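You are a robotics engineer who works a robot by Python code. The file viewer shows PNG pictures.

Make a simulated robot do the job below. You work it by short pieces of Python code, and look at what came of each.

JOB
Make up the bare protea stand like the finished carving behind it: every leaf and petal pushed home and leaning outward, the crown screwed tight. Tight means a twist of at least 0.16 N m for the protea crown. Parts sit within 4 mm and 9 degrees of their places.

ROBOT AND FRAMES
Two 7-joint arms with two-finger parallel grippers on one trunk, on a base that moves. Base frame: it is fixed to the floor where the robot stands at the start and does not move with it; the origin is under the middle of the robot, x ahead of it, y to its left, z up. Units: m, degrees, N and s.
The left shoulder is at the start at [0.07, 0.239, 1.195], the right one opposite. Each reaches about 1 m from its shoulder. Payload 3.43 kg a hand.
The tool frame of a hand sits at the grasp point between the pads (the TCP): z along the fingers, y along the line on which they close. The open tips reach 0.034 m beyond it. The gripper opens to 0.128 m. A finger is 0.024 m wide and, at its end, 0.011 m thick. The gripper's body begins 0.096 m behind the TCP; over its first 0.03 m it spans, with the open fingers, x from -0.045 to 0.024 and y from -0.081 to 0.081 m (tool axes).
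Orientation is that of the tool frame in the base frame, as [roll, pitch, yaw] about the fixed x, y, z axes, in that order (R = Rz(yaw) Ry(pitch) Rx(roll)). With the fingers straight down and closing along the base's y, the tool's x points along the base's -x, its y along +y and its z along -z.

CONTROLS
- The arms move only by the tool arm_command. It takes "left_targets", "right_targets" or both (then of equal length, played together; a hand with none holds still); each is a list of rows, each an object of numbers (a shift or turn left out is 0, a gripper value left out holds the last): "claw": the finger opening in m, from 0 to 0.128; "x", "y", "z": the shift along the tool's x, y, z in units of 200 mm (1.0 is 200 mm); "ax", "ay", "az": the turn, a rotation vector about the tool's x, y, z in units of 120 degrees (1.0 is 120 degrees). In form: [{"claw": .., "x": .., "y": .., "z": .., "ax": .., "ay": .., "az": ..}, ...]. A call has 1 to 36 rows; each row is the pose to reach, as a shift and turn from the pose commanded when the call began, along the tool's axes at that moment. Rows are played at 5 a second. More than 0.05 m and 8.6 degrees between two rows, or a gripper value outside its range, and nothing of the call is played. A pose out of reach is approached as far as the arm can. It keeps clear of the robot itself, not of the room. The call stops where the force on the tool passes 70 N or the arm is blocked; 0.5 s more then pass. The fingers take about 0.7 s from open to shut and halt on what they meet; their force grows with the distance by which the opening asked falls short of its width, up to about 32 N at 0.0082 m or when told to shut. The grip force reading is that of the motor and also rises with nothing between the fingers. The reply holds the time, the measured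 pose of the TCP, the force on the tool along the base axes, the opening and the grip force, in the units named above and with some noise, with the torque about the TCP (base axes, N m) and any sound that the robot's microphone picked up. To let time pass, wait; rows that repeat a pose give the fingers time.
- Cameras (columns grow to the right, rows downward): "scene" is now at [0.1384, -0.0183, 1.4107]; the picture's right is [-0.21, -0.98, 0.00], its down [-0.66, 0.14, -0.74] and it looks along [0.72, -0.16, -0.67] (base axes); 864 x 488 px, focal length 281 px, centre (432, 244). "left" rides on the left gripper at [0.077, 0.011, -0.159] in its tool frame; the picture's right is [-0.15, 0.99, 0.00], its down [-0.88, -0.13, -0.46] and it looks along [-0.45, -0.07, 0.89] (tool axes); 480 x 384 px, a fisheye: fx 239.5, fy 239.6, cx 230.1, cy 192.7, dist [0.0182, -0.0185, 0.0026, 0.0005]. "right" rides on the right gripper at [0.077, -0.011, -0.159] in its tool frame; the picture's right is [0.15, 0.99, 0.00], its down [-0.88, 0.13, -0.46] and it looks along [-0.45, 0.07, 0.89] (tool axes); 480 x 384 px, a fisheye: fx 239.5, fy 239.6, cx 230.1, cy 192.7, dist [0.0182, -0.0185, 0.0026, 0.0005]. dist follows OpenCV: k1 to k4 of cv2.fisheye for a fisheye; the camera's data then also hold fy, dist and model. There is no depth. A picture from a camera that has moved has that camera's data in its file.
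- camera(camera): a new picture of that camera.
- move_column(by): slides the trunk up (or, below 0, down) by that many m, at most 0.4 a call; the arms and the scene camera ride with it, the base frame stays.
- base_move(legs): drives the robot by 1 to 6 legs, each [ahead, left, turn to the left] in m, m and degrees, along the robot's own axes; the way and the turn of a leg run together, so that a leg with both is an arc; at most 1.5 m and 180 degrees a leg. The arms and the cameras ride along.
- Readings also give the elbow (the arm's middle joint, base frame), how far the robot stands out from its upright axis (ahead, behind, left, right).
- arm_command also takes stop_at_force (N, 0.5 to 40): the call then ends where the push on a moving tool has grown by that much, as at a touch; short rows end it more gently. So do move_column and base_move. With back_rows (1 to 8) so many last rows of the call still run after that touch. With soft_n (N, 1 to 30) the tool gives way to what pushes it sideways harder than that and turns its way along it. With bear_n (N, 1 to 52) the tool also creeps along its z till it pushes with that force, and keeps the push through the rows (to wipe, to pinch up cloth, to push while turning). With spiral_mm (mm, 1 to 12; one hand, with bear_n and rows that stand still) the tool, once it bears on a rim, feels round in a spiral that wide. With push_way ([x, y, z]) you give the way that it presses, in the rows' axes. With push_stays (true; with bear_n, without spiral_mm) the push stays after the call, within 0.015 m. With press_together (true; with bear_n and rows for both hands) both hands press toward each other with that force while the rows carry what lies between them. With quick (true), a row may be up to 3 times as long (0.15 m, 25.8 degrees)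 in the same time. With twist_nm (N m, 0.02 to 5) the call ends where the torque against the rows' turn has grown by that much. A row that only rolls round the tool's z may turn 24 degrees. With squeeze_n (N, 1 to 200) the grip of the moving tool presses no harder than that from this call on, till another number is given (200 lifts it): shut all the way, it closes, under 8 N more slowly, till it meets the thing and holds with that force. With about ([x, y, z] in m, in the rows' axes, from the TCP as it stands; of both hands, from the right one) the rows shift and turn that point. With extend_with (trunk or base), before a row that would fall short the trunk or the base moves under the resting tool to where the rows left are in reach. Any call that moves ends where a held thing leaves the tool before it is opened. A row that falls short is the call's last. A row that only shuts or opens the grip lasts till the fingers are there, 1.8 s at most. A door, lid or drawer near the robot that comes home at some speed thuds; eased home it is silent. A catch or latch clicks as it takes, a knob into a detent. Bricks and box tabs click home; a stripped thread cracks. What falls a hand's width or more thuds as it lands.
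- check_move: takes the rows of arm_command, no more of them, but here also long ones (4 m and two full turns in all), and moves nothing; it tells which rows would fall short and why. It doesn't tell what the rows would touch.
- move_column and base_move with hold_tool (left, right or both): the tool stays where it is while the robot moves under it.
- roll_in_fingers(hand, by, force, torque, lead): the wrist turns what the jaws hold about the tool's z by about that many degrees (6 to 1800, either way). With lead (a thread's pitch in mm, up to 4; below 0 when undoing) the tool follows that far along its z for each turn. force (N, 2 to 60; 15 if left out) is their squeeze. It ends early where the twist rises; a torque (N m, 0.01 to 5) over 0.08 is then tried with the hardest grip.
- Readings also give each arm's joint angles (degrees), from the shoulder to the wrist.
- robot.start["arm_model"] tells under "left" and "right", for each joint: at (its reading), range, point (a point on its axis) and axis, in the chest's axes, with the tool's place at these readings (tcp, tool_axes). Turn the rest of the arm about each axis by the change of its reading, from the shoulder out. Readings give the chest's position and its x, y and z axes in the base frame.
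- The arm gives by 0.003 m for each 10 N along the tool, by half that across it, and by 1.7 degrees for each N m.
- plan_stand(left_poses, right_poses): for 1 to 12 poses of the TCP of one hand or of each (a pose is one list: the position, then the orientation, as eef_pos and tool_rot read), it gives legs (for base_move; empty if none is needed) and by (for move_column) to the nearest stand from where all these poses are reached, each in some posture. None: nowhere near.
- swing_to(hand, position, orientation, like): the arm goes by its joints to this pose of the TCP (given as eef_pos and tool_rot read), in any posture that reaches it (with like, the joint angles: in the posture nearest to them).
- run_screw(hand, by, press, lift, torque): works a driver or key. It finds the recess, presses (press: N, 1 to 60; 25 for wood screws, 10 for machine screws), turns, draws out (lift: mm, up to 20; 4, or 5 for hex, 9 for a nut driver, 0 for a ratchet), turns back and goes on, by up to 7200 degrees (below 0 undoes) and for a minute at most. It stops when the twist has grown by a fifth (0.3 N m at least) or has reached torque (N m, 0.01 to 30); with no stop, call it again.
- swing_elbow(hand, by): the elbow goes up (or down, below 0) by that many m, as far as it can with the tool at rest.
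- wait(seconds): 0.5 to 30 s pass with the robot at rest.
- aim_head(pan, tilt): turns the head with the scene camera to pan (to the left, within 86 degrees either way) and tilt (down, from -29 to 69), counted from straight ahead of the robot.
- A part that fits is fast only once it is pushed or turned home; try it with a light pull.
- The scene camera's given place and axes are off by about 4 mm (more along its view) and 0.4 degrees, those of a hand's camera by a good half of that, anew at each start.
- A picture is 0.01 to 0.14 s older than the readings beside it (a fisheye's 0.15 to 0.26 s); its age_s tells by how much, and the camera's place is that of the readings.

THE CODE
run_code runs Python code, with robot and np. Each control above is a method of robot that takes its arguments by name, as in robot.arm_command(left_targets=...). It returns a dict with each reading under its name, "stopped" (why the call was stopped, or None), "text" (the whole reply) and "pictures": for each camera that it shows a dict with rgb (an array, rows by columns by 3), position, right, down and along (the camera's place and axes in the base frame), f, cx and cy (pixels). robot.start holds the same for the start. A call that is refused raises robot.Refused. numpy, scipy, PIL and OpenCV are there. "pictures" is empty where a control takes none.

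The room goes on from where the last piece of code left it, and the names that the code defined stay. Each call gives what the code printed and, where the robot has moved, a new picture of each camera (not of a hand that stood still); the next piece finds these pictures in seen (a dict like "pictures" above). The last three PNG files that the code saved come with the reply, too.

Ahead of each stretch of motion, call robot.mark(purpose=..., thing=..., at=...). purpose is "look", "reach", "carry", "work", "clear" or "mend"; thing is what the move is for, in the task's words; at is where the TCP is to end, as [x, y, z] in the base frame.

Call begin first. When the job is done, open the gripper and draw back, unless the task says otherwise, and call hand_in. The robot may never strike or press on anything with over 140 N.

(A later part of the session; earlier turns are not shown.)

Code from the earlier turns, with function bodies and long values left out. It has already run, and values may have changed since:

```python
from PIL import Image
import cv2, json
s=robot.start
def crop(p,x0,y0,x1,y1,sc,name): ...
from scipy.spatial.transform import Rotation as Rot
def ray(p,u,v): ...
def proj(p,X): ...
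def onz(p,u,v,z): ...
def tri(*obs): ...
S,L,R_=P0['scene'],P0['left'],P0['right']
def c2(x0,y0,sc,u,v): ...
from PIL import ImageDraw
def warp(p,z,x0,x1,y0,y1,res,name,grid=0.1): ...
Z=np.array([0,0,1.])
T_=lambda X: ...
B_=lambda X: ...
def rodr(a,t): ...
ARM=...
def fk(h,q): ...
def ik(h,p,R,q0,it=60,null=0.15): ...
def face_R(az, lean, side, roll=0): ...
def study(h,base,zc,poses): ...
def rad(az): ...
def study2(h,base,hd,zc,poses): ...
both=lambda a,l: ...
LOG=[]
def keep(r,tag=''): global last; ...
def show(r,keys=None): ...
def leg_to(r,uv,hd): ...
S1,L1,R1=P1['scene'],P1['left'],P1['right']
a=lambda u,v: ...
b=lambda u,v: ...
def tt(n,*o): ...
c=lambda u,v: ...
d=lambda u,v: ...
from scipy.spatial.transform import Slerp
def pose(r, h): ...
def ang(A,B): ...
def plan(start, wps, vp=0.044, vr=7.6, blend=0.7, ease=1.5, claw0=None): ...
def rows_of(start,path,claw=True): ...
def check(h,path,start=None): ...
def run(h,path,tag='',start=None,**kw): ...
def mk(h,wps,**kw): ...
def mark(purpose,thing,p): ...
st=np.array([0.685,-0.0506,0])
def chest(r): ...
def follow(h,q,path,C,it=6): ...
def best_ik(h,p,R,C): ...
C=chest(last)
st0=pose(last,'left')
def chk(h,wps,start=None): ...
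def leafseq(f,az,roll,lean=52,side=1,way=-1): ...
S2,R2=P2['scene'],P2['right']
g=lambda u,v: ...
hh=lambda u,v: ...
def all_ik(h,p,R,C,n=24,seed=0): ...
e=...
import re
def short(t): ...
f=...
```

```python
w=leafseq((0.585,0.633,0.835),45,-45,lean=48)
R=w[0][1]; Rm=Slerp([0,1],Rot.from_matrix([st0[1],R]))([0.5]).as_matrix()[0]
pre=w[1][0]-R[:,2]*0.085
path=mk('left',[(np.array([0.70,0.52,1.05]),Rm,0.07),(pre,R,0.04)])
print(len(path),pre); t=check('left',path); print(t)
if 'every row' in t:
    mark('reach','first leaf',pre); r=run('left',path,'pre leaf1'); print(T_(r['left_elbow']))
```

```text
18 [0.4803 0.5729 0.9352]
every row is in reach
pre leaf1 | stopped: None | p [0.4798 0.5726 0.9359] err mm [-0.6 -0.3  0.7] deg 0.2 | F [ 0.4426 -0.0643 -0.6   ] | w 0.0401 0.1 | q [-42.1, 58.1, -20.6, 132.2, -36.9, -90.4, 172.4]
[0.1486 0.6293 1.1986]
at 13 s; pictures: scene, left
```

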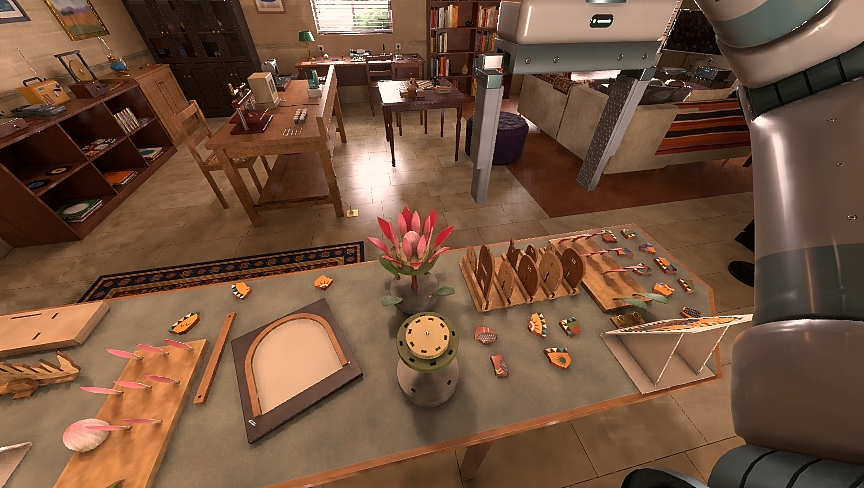

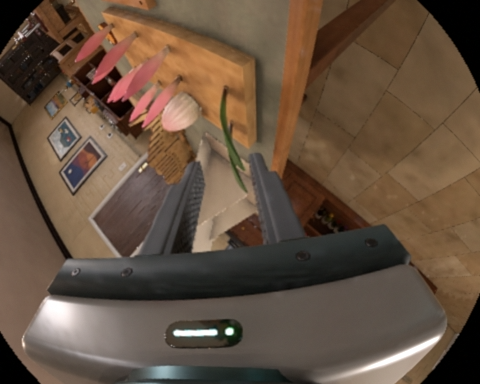

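```python
def grab(cam,n=6):
    ps=[robot.camera(camera=cam)['pictures'][cam] for _ in range(n)]
    p=dict(ps[0]); p['rgb']=np.clip(np.mean([q['rgb'] for q in ps],0)+0.5,0,255).astype(np.uint8)
    p['position']=np.mean([q['position'] for q in ps],0)
    M=np.mean([np.stack([q['right'],q['down'],q['along']],1) for q in ps],0); u_,_,vt=np.linalg.svd(M); M=u_@vt
    p['right'],p['down'],p['along']=M.T; p['sd']=np.std([q['position'] for q in ps],0)
    return p
def tproj(p,X): return proj(p,B_(X))
def plane(p,o,ex,ey,xr,yr,res=0.0002,name=None,grid=0.01,gain=1.0,marks=()):
    # picture mapped on the plane o+a*ex+b*ey (table frame); a to the right, b up
    a_=np.arange(xr[0],xr[1],res); b_=np.arange(yr[1],yr[0],-res)
    X=np.array(o)+a_[None,:,None]*np.array(ex)+b_[:,None,None]*np.array(ey)
    uv=tproj(p,X).astype(np.float32)
    im=cv2.remap(p['rgb'],uv[...,0],uv[...,1],cv2.INTER_CUBIC)
    if gain!=1: im=(255*(im/255.)**(1/gain)).astype(np.uint8)
    im=Image.fromarray(im); d_=ImageDraw.Draw(im)
    if grid:
        xs=np.arange(np.ceil(xr[0]/grid-1e-6)*grid,xr[1],grid); ys=np.arange(np.ceil(yr[0]/grid-1e-6)*grid,yr[1],grid)
        for x in xs:
            cx=(x-xr[0])/res; d_.text((cx-8,1),'%d'%round(x*1000),fill=(0,255,255))
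            for y in ys:
                cy=(yr[1]-y)/res; d_.line([(cx-2,cy),(cx+2,cy)],fill=(0,255,255)); d_.line([(cx,cy-2),(cx,cy+2)],fill=(0,255,255))
        for y in ys: d_.text((1,(yr[1]-y)/res-5),'%d'%round(y*1000),fill=(0,255,255))
    for x,y in marks:
        cx=(x-xr[0])/res; cy=(yr[1]-y)/res; d_.ellipse([cx-3,cy-3,cx+3,cy+3],outline=(255,255,0))
    if name: im.save(name)
    return im
EU,EV=np.array([1.,0,0]),np.array([0,1.,0])
L3=grab('left'); print(L3['sd'],T_(L3['position']))
crop(L3,90,0,290,220,5,'a.png')
plane(L3,(0,0.633,0),EU,Z,(0.47,0.63),(0.81,0.94),0.00016,'b.png',gain=1.3)
```

```text
[0. 0. 0.] [0.4279 0.4069 0.9665]
at 13 s; pictures: a.png, b.png
```

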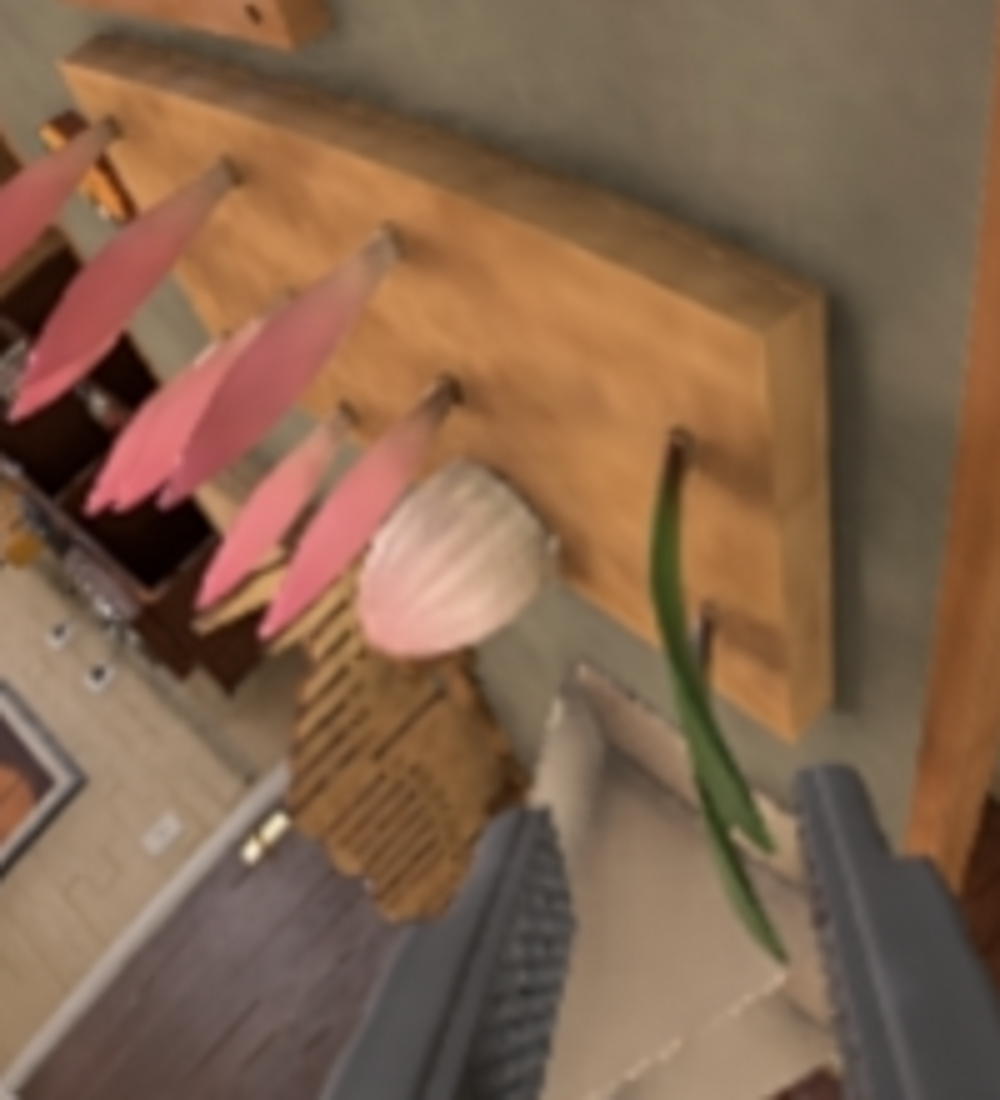

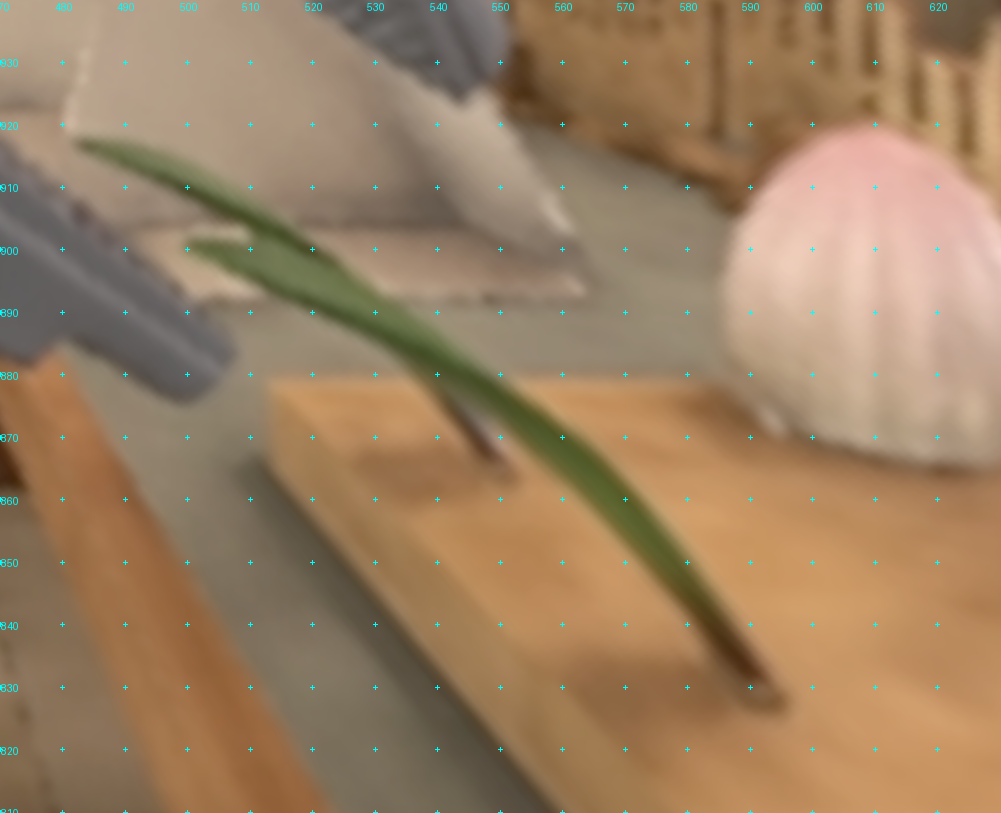

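```python
L3=grab('left',16)
k=lambda u,v:(L3,*c2(90,0,5,u,v))
l1=lambda u,v:(L1,*c2(350,0,7,u,v)); l0=lambda u,v:(L,*c2(240,90,5,u,v))
tt('leaf1 foot',k(680,437),l0(428,274)); tt('leaf1 tip',k(773,850),l0(545,122))
tt('leaf2 foot',k(708,612),l0(566,314)); tt('leaf2 tip',k(784,962),l0(692,172))
tt('corner',k(765,332),l0(332,187)); tt('corner far',k(62,65),l1(143,838))
tt('1a foot',k(388,240),l1(183,237)); tt('1a tip',k(163,507),l1(355,122))
tt('1b foot',k(448,388),l1(329,259)); tt('1b tip',k(262,637),l1(505,162))
tt('2a foot',k(228,170),l1(205,495)); tt('2a tip',k(12,419),l1(386,425))
tt('2c foot',k(343,413),l1(470,518)); tt('2c tip',k(197,609),l1(660,470))
tt('3a foot',k(108,127),l1(208,762))
im1=plane(L3,(0,0.633,0),EU,Z,(0.57,0.61),(0.815,0.855),0.00008,None,grid=0.005,gain=1.4)
im2=plane(L3,(0,0.612,0),EU,Z,(0.675,0.715),(0.815,0.855),0.00008,None,grid=0.005,gain=1.4)
def side_by(ims,name):
    W=sum(i.width for i in ims); H=max(i.height for i in ims); o=Image.new('RGB',(W,H)); x=0
    for i in ims: o.paste(i,(x,0)); x+=i.width
    o.save(name)
side_by([im1,im2],'a.png')
```

```text
leaf1 foot [0.5899 0.6363 0.8287] [array([1.7, 2.7]), array([-1.4,  0.9])]
leaf1 tip [0.5    0.6384 0.8994] [array([1.1, 1.4]), array([-0.5,  0.6])]
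leaf2 foot [0.5924 0.7192 0.8278] [array([1.4, 2.1]), array([-1.1,  0.9])]
leaf2 tip [0.5006 0.7177 0.8994] [array([1.2, 1.5]), array([-0.6,  0.9])]
corner [0.558  0.5786 0.8296] [array([0.6, 1. ]), array([-0.4,  0.3])]
corner far [0.9198 0.5825 0.8234] [array([-0. , -1.3]), array([ 1.1, -0.1])]
1a foot [0.703  0.6097 0.828 ] [array([ 0.1, -1.1]), array([ 0.7, -0.2])]
1a tip [0.6766 0.6119 0.9294] [array([ 0. , -0.6]), array([ 0.3, -0.1])]
1b foot [0.7036 0.6758 0.8276] [array([ 0. , -0.6]), array([ 0.4, -0.1])]
1b tip [0.6777 0.6772 0.9291] [array([ 0. , -0.5]), array([ 0.3, -0.1])]
2a foot [0.7961 0.6094 0.8273] [array([ 0., -1.]), array([ 0.7, -0.1])]
2a tip [0.7699 0.6123 0.9343] [array([-0.1, -3.6]), array([ 2.3, -0.8])]
2c foot [0.7963 0.7376 0.8298] [array([ 0. , -0.4]), array([ 0.3, -0.1])]
2c tip [0.772  0.7422 0.9293] [array([-0. ,  0.2]), array([-0.1,  0. ])]
3a foot [0.8919 0.6086 0.8274] [array([-0. , -1.3]), array([ 1.1, -0.1])]
at 13 s; pictures: a.png
```

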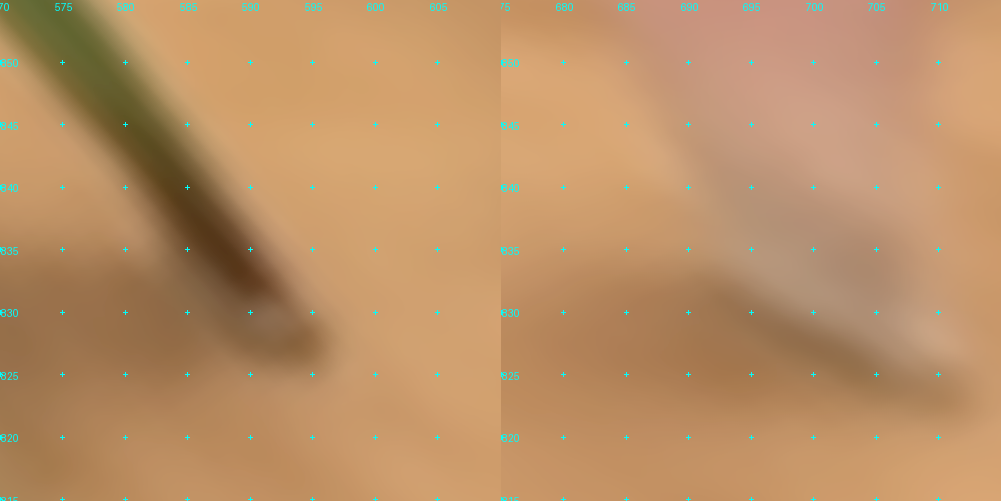

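```python
ims=[plane(p,(st[0],st[1],z),-EV,EU,(-0.08,0.08),(-0.08,0.08),0.00035,None,grid=0,gain=1.5) for p,z in [(S1,1.005),(L1,1.005),(L1,0.8485)]]
side_by(ims,'a.png')
ims=[plane(p,(0.968,-0.06,0),-EV,Z,(-0.17,0.17),(0.81,1.15),0.0005,None,grid=0.02,gain=1.3) for p in (S1,S)]
side_by(ims,'b.png')
ims=[plane(S,(0,v,0),EU,Z,(u-0.09,u+0.03),(0.81,0.94),0.00025,None,gain=1.3) for u,v in [(0.893,-0.755),(0.987,-0.755)]]
side_by(ims,'c.png')
```

```text
at 13 s; pictures: a.png, b.png, c.png
```

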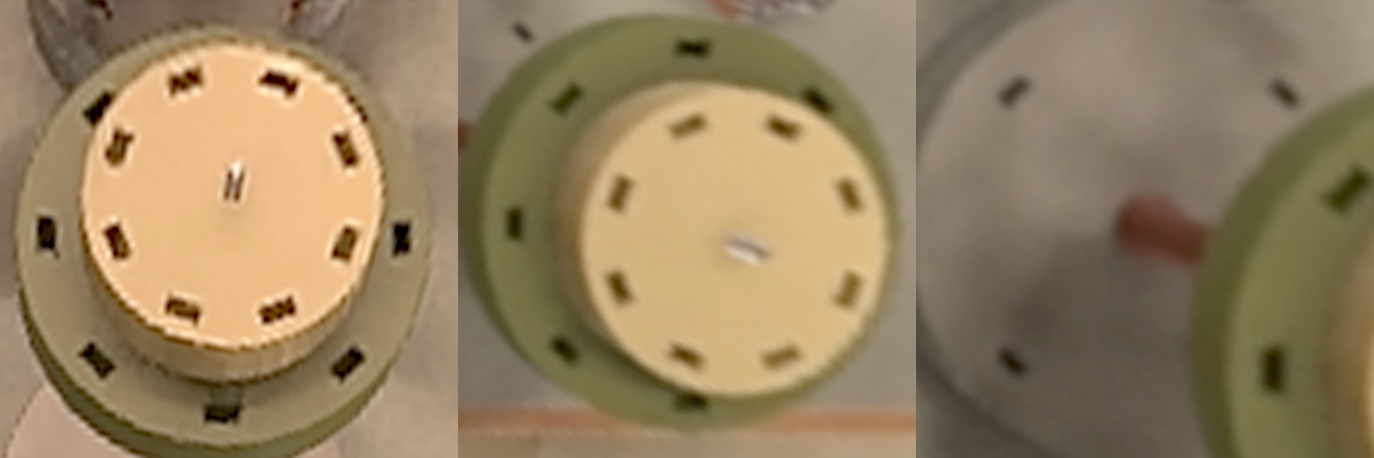

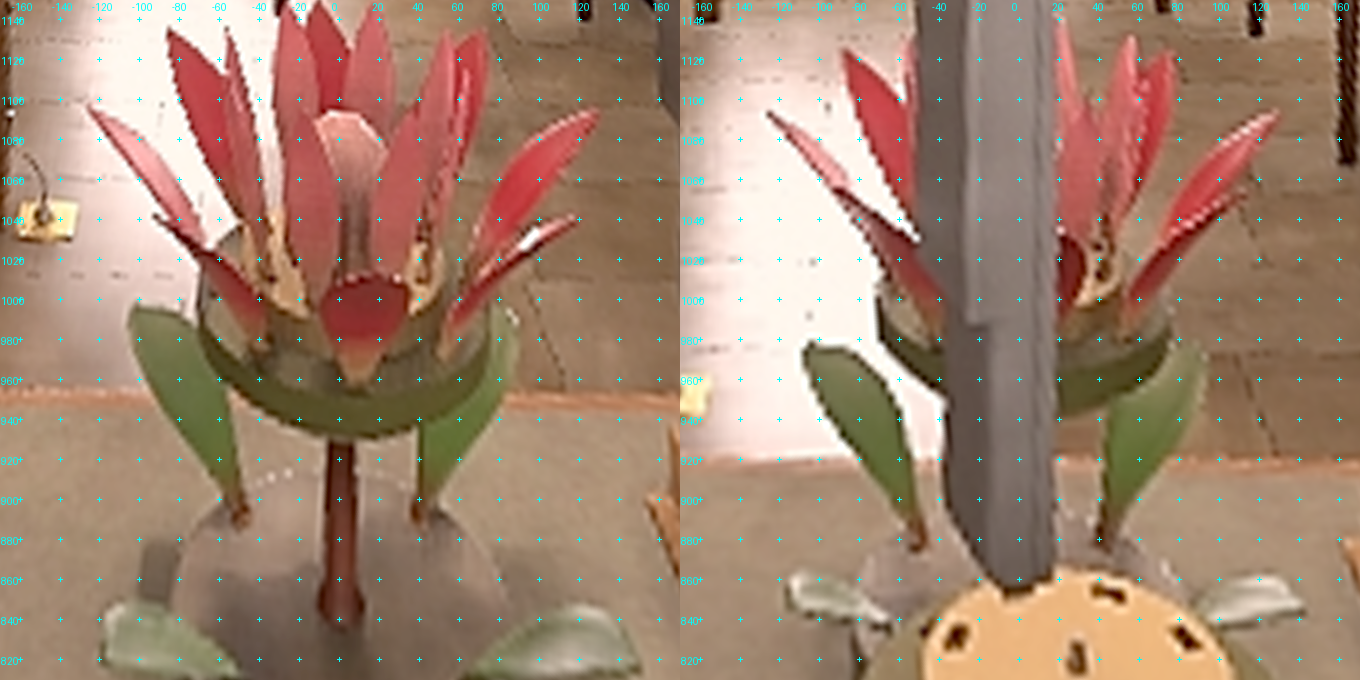

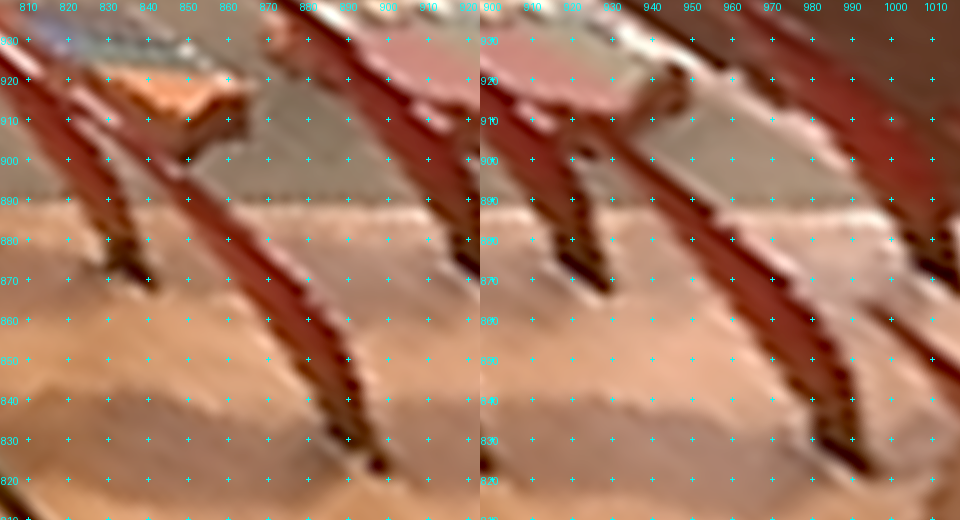

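```python
def tonz(p,u,v,z): return T_(onz(p,u,v,z))
print(tonz(*k(680,437),0.828),tonz(*k(708,612),0.828))
Rg=face_R(180,49,1,-45); G=np.array([0.556,0.634,0.873]); pg=G-Rg[:,2]*0.016
path=mk('left',[(pg-Rg[:,2]*0.045,Rg,0.028),(pg,Rg,0.024)],vp=0.03)
t=check('left',path); print(len(path),t)
if 'every row' in t:
    mark('reach','first leaf',pg); r=run('left',path,'at leaf1')
    L4=grab('left'); crop(L4,150,60,310,260,5,'a.png')
```

```text
[0.593  0.6337 0.828 ] [0.5946 0.7152 0.828 ]
5 every row is in reach
at leaf1 | stopped: None | p [0.5472 0.623  0.8812] err mm [-0.3  0.3  0.8] deg 0.4 | F [-0.5375  0.0329  0.    ] | w 0.0246 0.0 | q [-35.8, 42.2, -4.9, 116.5, -35.3, -69.4, 157.5]
at 15 s; pictures: scene, left, a.png
```

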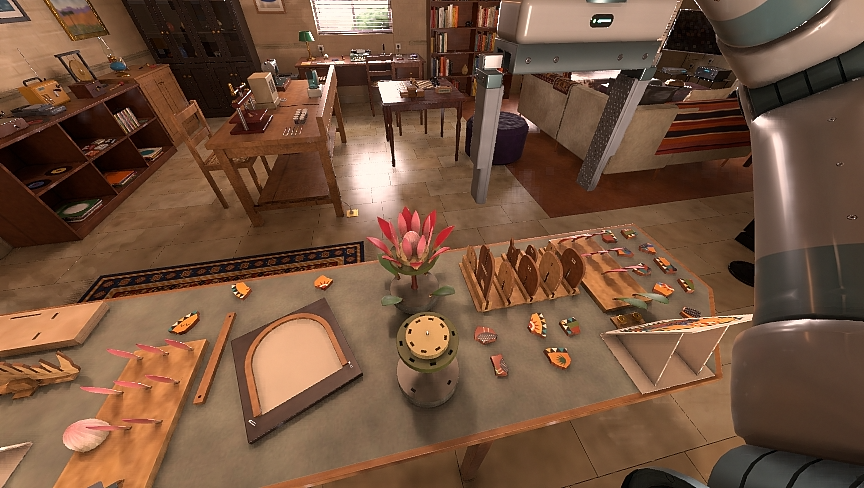

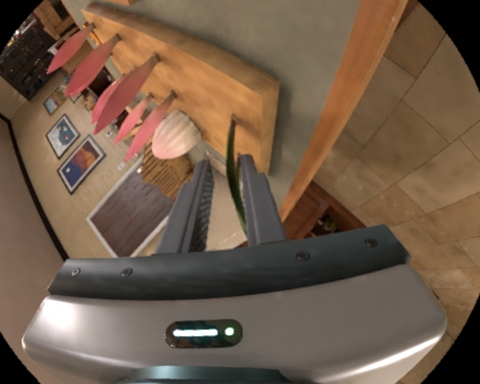

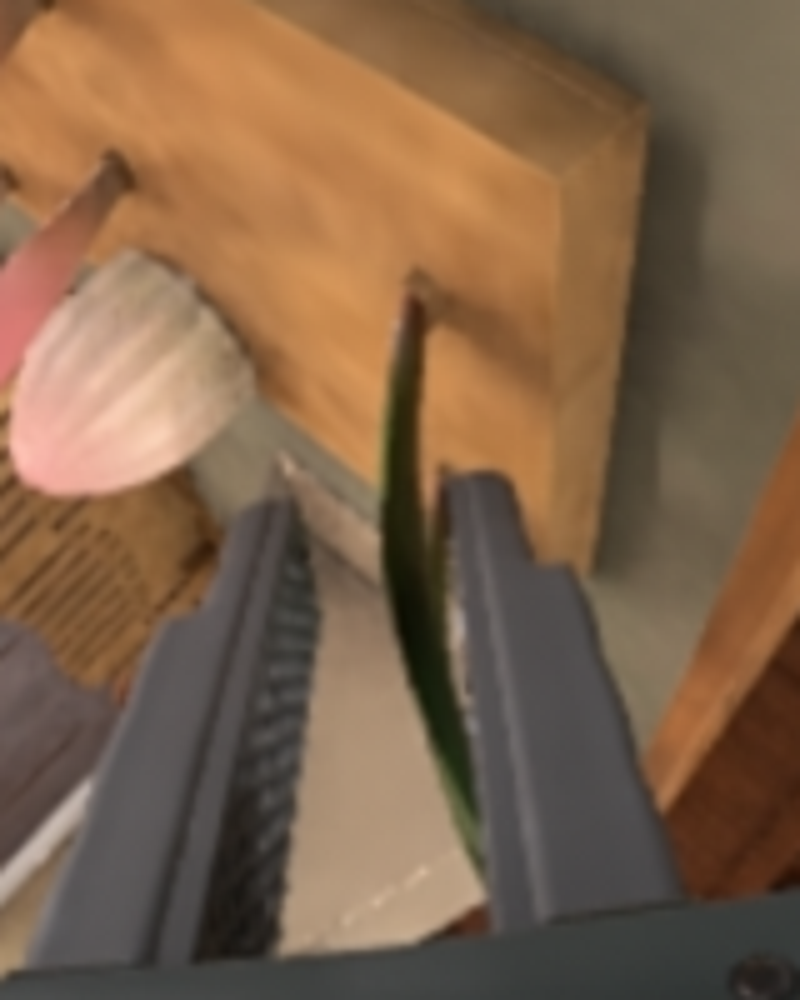

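```python
def tool_cam(p,r,h):
    P_,Rm_=np.array(r[h+'_eef_pos']),Rot.from_euler('xyz',r[h+'_tool_rot'],degrees=True).as_matrix()
    return Rm_.T@(p['position']-P_), Rm_.T@np.stack([p['right'],p['down'],p['along']],1)
for tag,r_ in [('s',s)]+LOG:
    for h in ('left','right'):
        if h in r_['pictures']: c_,M_=tool_cam(r_['pictures'][h],r_,h); print(tag,h,c_,M_[:,0],M_[:,2])
print(tool_cam(L4,last,'left'))
def overlay(p,segs,box,sc,name=None,pts=(),gain=1.0):
    rgb=p['rgb'] if gain==1 else (255*(p['rgb']/255.)**(1/gain)).astype(np.uint8)
    x0,y0,x1,y1=box; im=Image.fromarray(rgb).crop(box).resize((int((x1-x0)*sc),int((y1-y0)*sc)),Image.BICUBIC); d_=ImageDraw.Draw(im)
    f_=lambda X:[tuple((q-[x0,y0]+0.5)*sc) for q in tproj(p,np.array(X))]
    for sg in segs: d_.line(f_(sg),fill=(0,255,255))
    for q in (f_(pts) if len(pts) else []): d_.ellipse([q[0]-3,q[1]-3,q[0]+3,q[1]+3],outline=(255,255,0))
    if name: im.save(name)
    return im
def finger_segs(P_,Rm_,w):
    o=[]
    for sg in (-1,1):
        y=sg*w/2; y2=sg*(w/2+0.011)
        o.append([P_+Rm_@np.array(q) for q in [(0.012,y,-0.06),(0.012,y,0.034),(-0.012,y,0.034),(-0.012,y,-0.06)]])
        o.append([P_+Rm_@np.array(q) for q in [(0.012,y,0.034),(0.012,y2,0.034),(0.012,y2,0.0)]])
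    return o
overlay(L4,finger_segs(*pose(last,'left'),0.0246),(170,130,290,260),7,'a.png')
overlay(L1,finger_segs(*pose(LOG[0][1],'left'),0.128),(90,120,390,270),4,'b.png')
overlay(R2,finger_segs(*pose(LOG[1][1],'right'),0.128),(90,120,390,270),4,'c.png')
```

```text
s left [ 0.0781  0.0134 -0.1606] [-0.1454  0.9894 -0.001 ] [-0.4526 -0.0656  0.8892]
s right [ 0.0757 -0.0117 -0.1601] [0.1477 0.989  0.0019] [-0.4524  0.0659  0.8893]
(array([ 0.075 ,  0.012 , -0.1593]), array([[-0.1462, -0.8809, -0.4501],
       [ 0.9893, -0.1305, -0.066 ],
       [-0.0006, -0.455 ,  0.8905]]))
at 15 s; pictures: a.png, b.png, c.png
```

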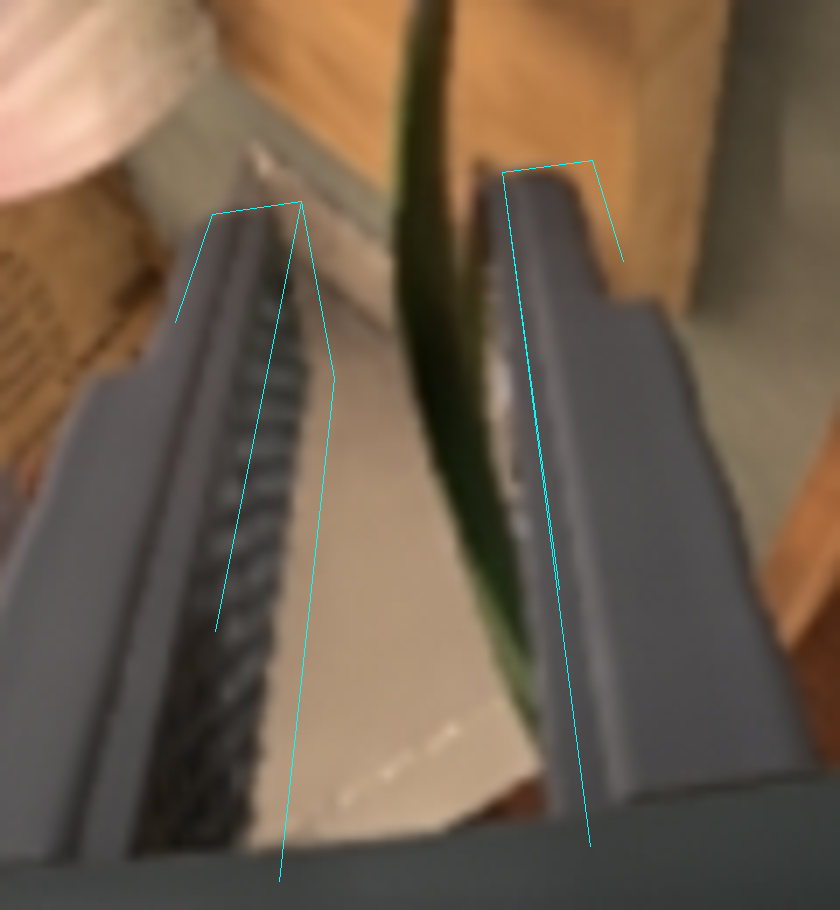

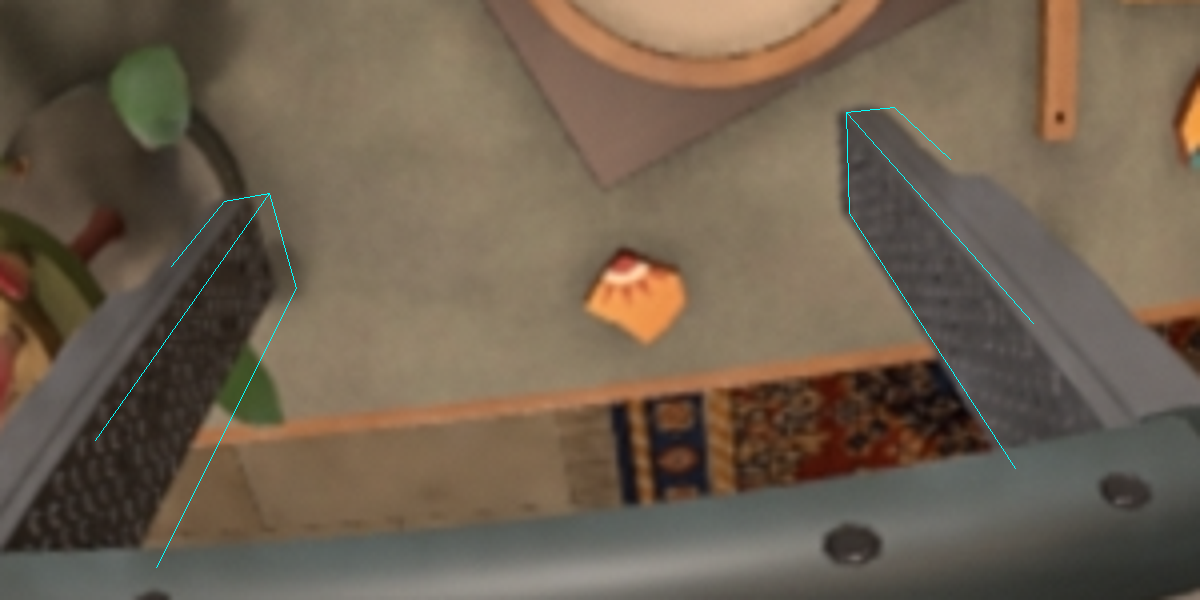

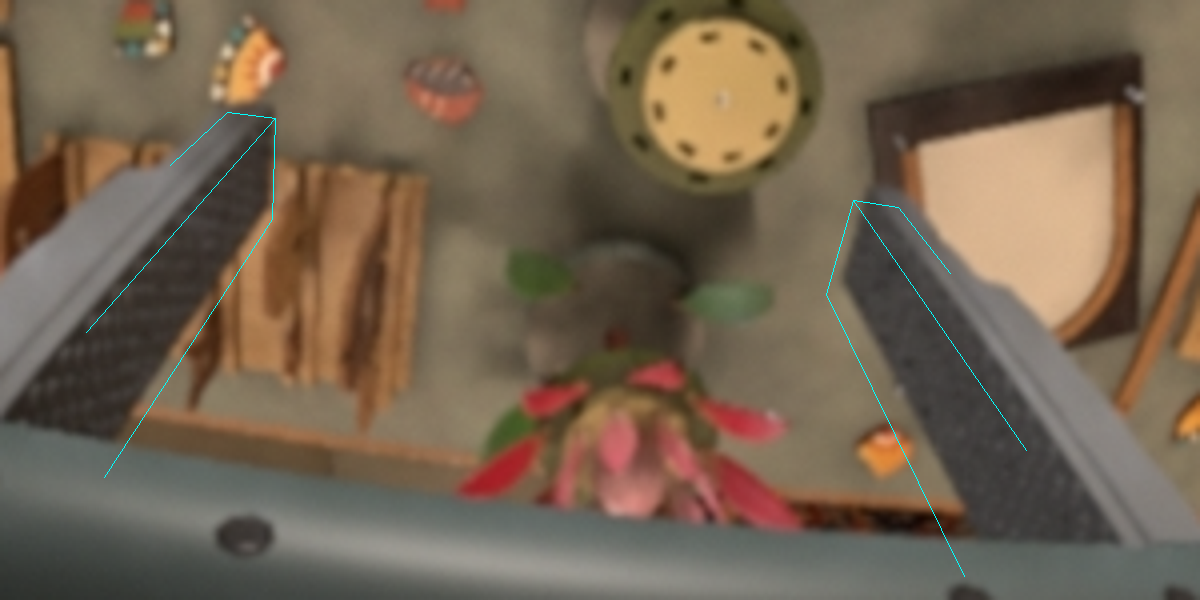

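```python
for tag,r_ in LOG: print(tag,r_['right_eef_pos'],r_['right_tool_rot'],r_['right_joint angles'],r_['chest position'],r_['robot x, y, heading'],list(r_['pictures'].keys()))
Rn=grab('right',2); print(Rn['position'],R2['position'])
for p,r_,h in [(L,s,'left'),(L1,LOG[0][1],'left'),(L3,LOG[2][1],'left'),(L4,LOG[3][1],'left'),(R_,s,'right'),(R1,LOG[0][1],'right'),(R2,LOG[1][1],'right'),(Rn,LOG[2][1],'right'),(Rn,LOG[3][1],'right')]:
    c_,M_=tool_cam(p,r_,h); print(h,c_,np.degrees(Rot.from_matrix(M_).as_rotvec()))
print(robot.check_move(left_targets=[dict(z=0.0)]).keys())
print(last['text'])
```

```text
base [0.5238, -0.3527, 1.2655] [179.9, -0.2, 161.5] [112.7, 40.8, -61.6, 120.1, -49.9, 115.0, -86.8] [0.2173, -0.0391, 1.1947] [0.2091, -0.0355, -18.5] []
column [0.5245, -0.3524, 1.4647] [179.9, -0.1, 161.5] [112.8, 40.9, -61.7, 120.3, -49.9, 114.9, -86.8] [0.2162, -0.0385, 1.393] [0.2091, -0.0354, -18.4] []
pre leaf1 [0.5242, -0.351, 1.4648] [179.9, -0.1, 161.5] [112.5, 40.8, -61.8, 119.9, -50.3, 115.1, -87.2] [0.2152, -0.0374, 1.3938] [0.2091, -0.0354, -18.4] []
at leaf1 [0.5241, -0.3512, 1.4648] [179.9, -0.1, 161.5] [112.5, 40.8, -61.8, 119.9, -50.3, 115.1, -87.2] [0.2152, -0.0376, 1.3937] [0.2091, -0.0354, -18.4] []
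[ 0.4469 -0.3392  1.6256] [ 0.4481 -0.3391  1.6241]
left [ 0.0781  0.0134 -0.1606] [-20.1883 -23.2728  96.3183]
left [ 0.0762  0.0117 -0.1601] [-20.0756 -23.2571  96.4068]
left [ 0.0759  0.0117 -0.1587] [-20.0444 -23.1745  96.3522]
left [ 0.075   0.012  -0.1593] [-20.0471 -23.1667  96.3802]
right [ 0.0757 -0.0117 -0.1601] [-22.348  -19.4111  79.832 ]
right [ 0.0761 -0.0114 -0.1601] [-22.4124 -19.27    79.8843]
right [ 0.077  -0.0114 -0.1593] [-22.2793 -19.1794  79.8741]
right [ 0.0773 -0.0131 -0.1607] [-22.3264 -19.2403  79.835 ]
right [ 0.0773 -0.0128 -0.1607] [-22.3264 -19.2403  79.835 ]
dict_keys(['stopped', 'text', 'every row is in reach', 'pictures'])
time: 14.5
left_eef_pos: [0.7151, 0.4197, 0.8812]
left_tool_rot: [-121.5, 27.8, -70.9]
left_force: [-0.5, 0.2, 0.0]
left_wrist_torque: [-0.06, 0.0, 0.03]
left_grip_width: 0.0246
left_grasp_force: 0.0
left_joint angles: [-35.8, 42.2, -4.9, 116.5, -35.3, -69.4, 157.5]
left_elbow: [0.2922, 0.4883, 1.1164]
right_eef_pos: [0.5241, -0.3512, 1.4648]
right_tool_rot: [179.9, -0.1, 161.5]
right_force: [0.3, 0.5, 0.2]
right_wrist_torque: [0.02, -0.02, 0.01]
right_grip_width: 0.128
right_grasp_force: 0.1
right_joint angles: [112.5, 40.8, -61.8, 119.9, -50.3, 115.1, -87.2]
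right_elbow: [0.414, -0.6275, 1.5385]
left joints allow a turn about the tool's z of: [360.0, -100.0]
trunk travel left (down, up): [-0.875, 0.065]
robot x, y, heading: [0.2091, -0.0354, -18.4]
stands out: [0.473, 0.299, 0.625, 0.579]
chest position: [0.2152, -0.0376, 1.3937]
chest axes: [[0.9492, -0.3148, -0.0019], [0.3148, 0.9492, -0.0005], [0.002, -0.0001, 1.0]]
head pan, tilt: [-12.3, 42.1]
at 15 s; pictures: scene
```

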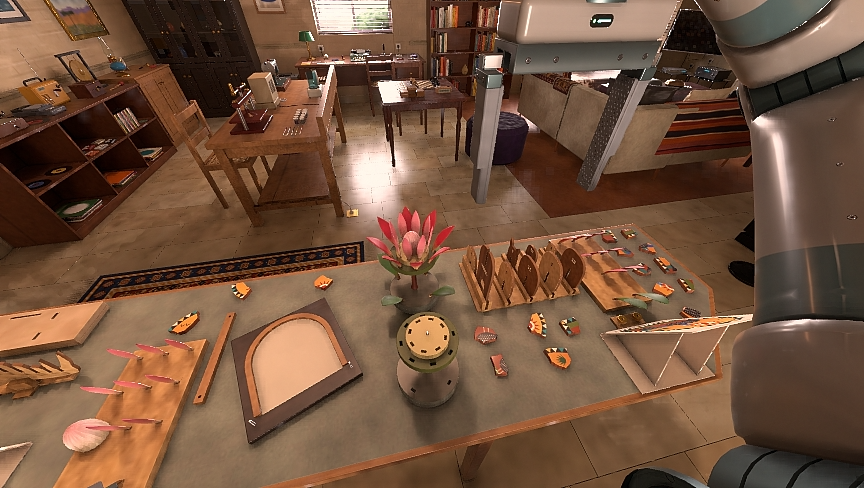

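```python
DT={'left':np.zeros(3),'right':np.zeros(3),'scene':np.zeros(3)}; DR={k_:np.zeros(3) for k_ in DT}
def fix(p,h,dt=None,dr=None):
    q=dict(p); M=np.stack([p['right'],p['down'],p['along']],1)
    q['position']=p['position']+M@(DT[h] if dt is None else dt); M=M@Rot.from_rotvec(DR[h] if dr is None else dr).as_matrix(); q['right'],q['down'],q['along']=M.T
    return q
c_,M_=tool_cam(L4,last,'left'); DT['left']=M_.T@np.array([0,0.0029,0])
L4f=fix(L4,'left'); L3f=fix(L3,'left')
k4=lambda u,v:(L4f,*c2(150,60,5,u,v)); k=lambda u,v:(L3f,*c2(90,0,5,u,v)); L1f=fix(L1,'left'); l1=lambda u,v:(L1f,*c2(350,0,7,u,v))
tt('corner',k4(557,177),k(765,332)); tt('foot',k4(418,285),k(680,437)); tt('1b foot',k4(116,168),k(448,388),l1(329,259))
P_,Rm_=pose(last,'left'); print(tonz(*k4(418,285),0.828))
mk_=[]
for t_ in np.linspace(-0.03,0.03,7):
    q=G+t_*np.array([np.sin(np.radians(49)),0,-np.cos(np.radians(49))]); mk_.append((q[0],q[2]))
side_by([plane(p,(0,0.633,0),EU,Z,(0.50,0.61),(0.815,0.915),0.00016,None,gain=1.5,marks=mk_) for p in (L3f,L4f)],'a.png')
```

```text
corner [0.5588 0.58   0.8261] [array([ 0.8, -0.4]), array([-0.5,  0.3])]
foot [0.5888 0.6305 0.8279] [array([ 0.1, -0. ]), array([-0.1,  0. ])]
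1b foot [0.7036 0.6798 0.8245] [array([-0.5, -0.2]), array([0.4, 0.2]), array([-0.,  0.])]
[0.5887 0.6304 0.828 ]
at 15 s; pictures: a.png
```

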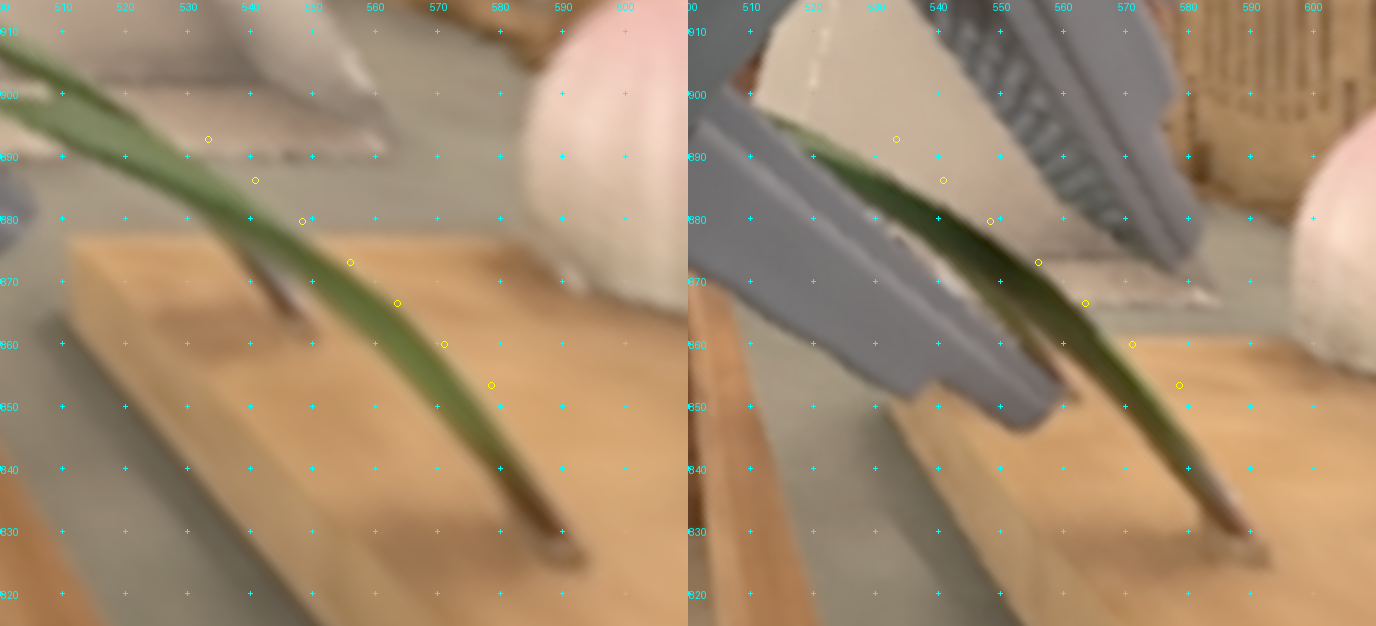

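```python
Rg=face_R(180,51,1,-45); G=np.array([0.553,0.632,0.8702]); pg=G-Rg[:,2]*0.015
path=[(pg,Rg,0.016),(pg,Rg,0.0)]
mark('reach','first leaf',pg); r=run('left',path,'grip leaf1'); print(r['left_wrist_torque'])
L5=fix(grab('left'),'left'); GR=pose(r,'left')
crop(L5,150,60,310,260,5,'a.png')
```

```text
grip leaf1 | stopped: None | p [0.5452 0.6235 0.8776] err mm [0.4 2.1 0.7] deg 0.3 | F [0.1009 2.5612 1.3   ] | w 0.0072 31.8 | q [-36.5, 40.2, -3.6, 115.6, -38.0, -66.7, 158.7]
[0.21, -0.12, 0.15]
at 15 s; pictures: scene, left, a.png
```

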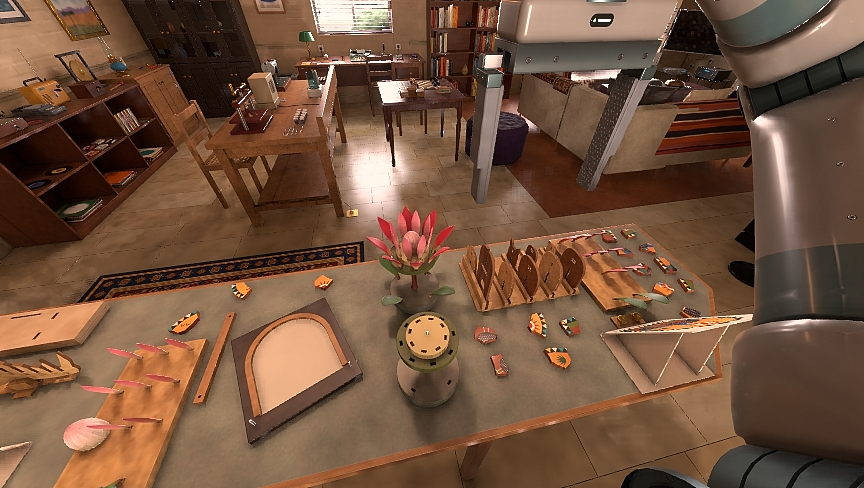

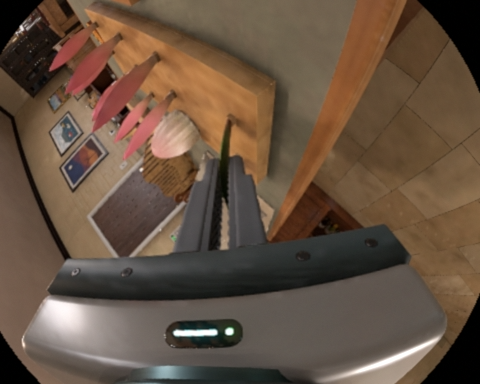

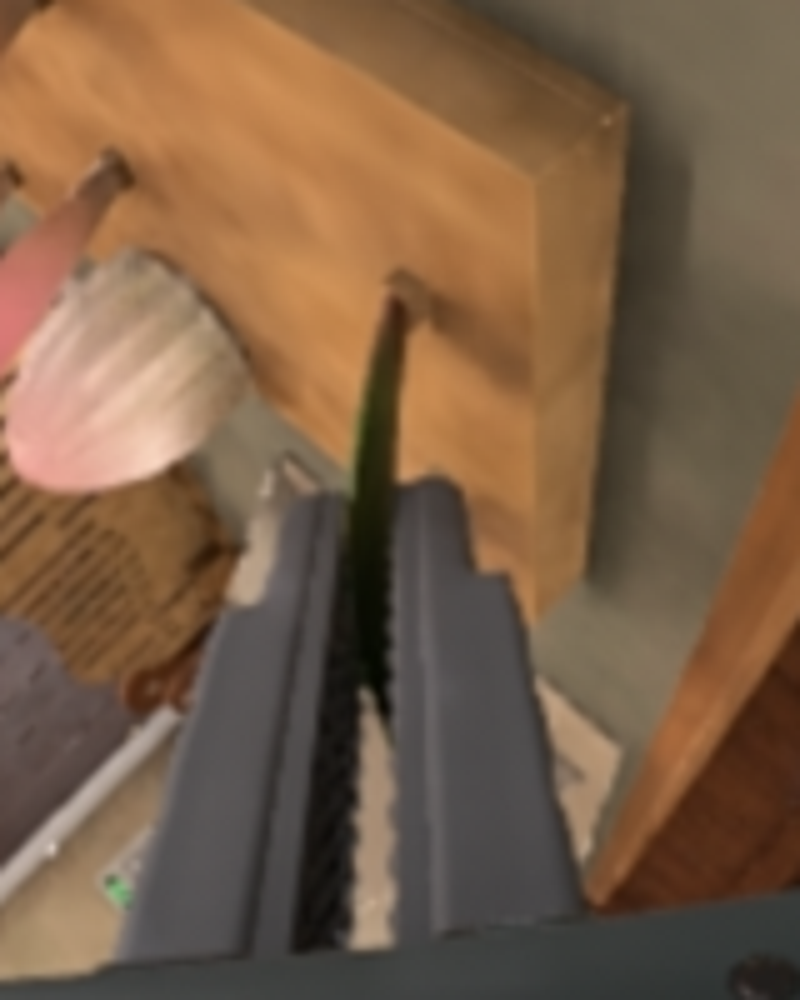

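```python
P_,Rm_=pose(last,'left')
path=[(P_+[0,0,dz],Rm_,0.0) for dz in (0.004,0.009,0.014,0.02,0.026)]
mark('carry','first leaf',P_+[0,0,0.026]); r=run('left',path,'pull leaf1',stop_at_force=12); print(r['text'][:300]); print(r['left_wrist_torque'])
L6=fix(grab('left',10),'left')
crop(L6,180,70,280,195,8,'a.png')
plane(L6,(0,0.631,0),EU,Z,(0.54,0.62),(0.815,0.905),0.0001,'b.png',gain=1.4,grid=0.005)
```

```text
pull leaf1 | stopped: None | p [0.5441 0.6207 0.9012] err mm [-1.1 -2.8 -2.4] deg 0.4 | F [-0.0628  0.1899 -1.1   ] | w 0.0072 31.8 | q [-38.1, 35.0, 3.5, 119.6, -36.3, -63.7, 150.3]
time: 16.8
left_eef_pos: [0.7115, 0.4185, 0.9012]
left_tool_rot: [-119.7, 26.4, -70.5]
left_force: [0.0, 0.2, -1.1]
left_wrist_torque: [-0.03, -0.02, 0.02]
left_grip_width: 0.0072
left_grasp_force: 31.8
left_joint angles: [-38.1, 35.0, 3.5, 119.6, -36.3, -63.7, 150.3]
left_elbow: [0.2508, 0.4607, 1.
[-0.03, -0.02, 0.02]
at 17 s; pictures: scene, left, a.png, b.png
```

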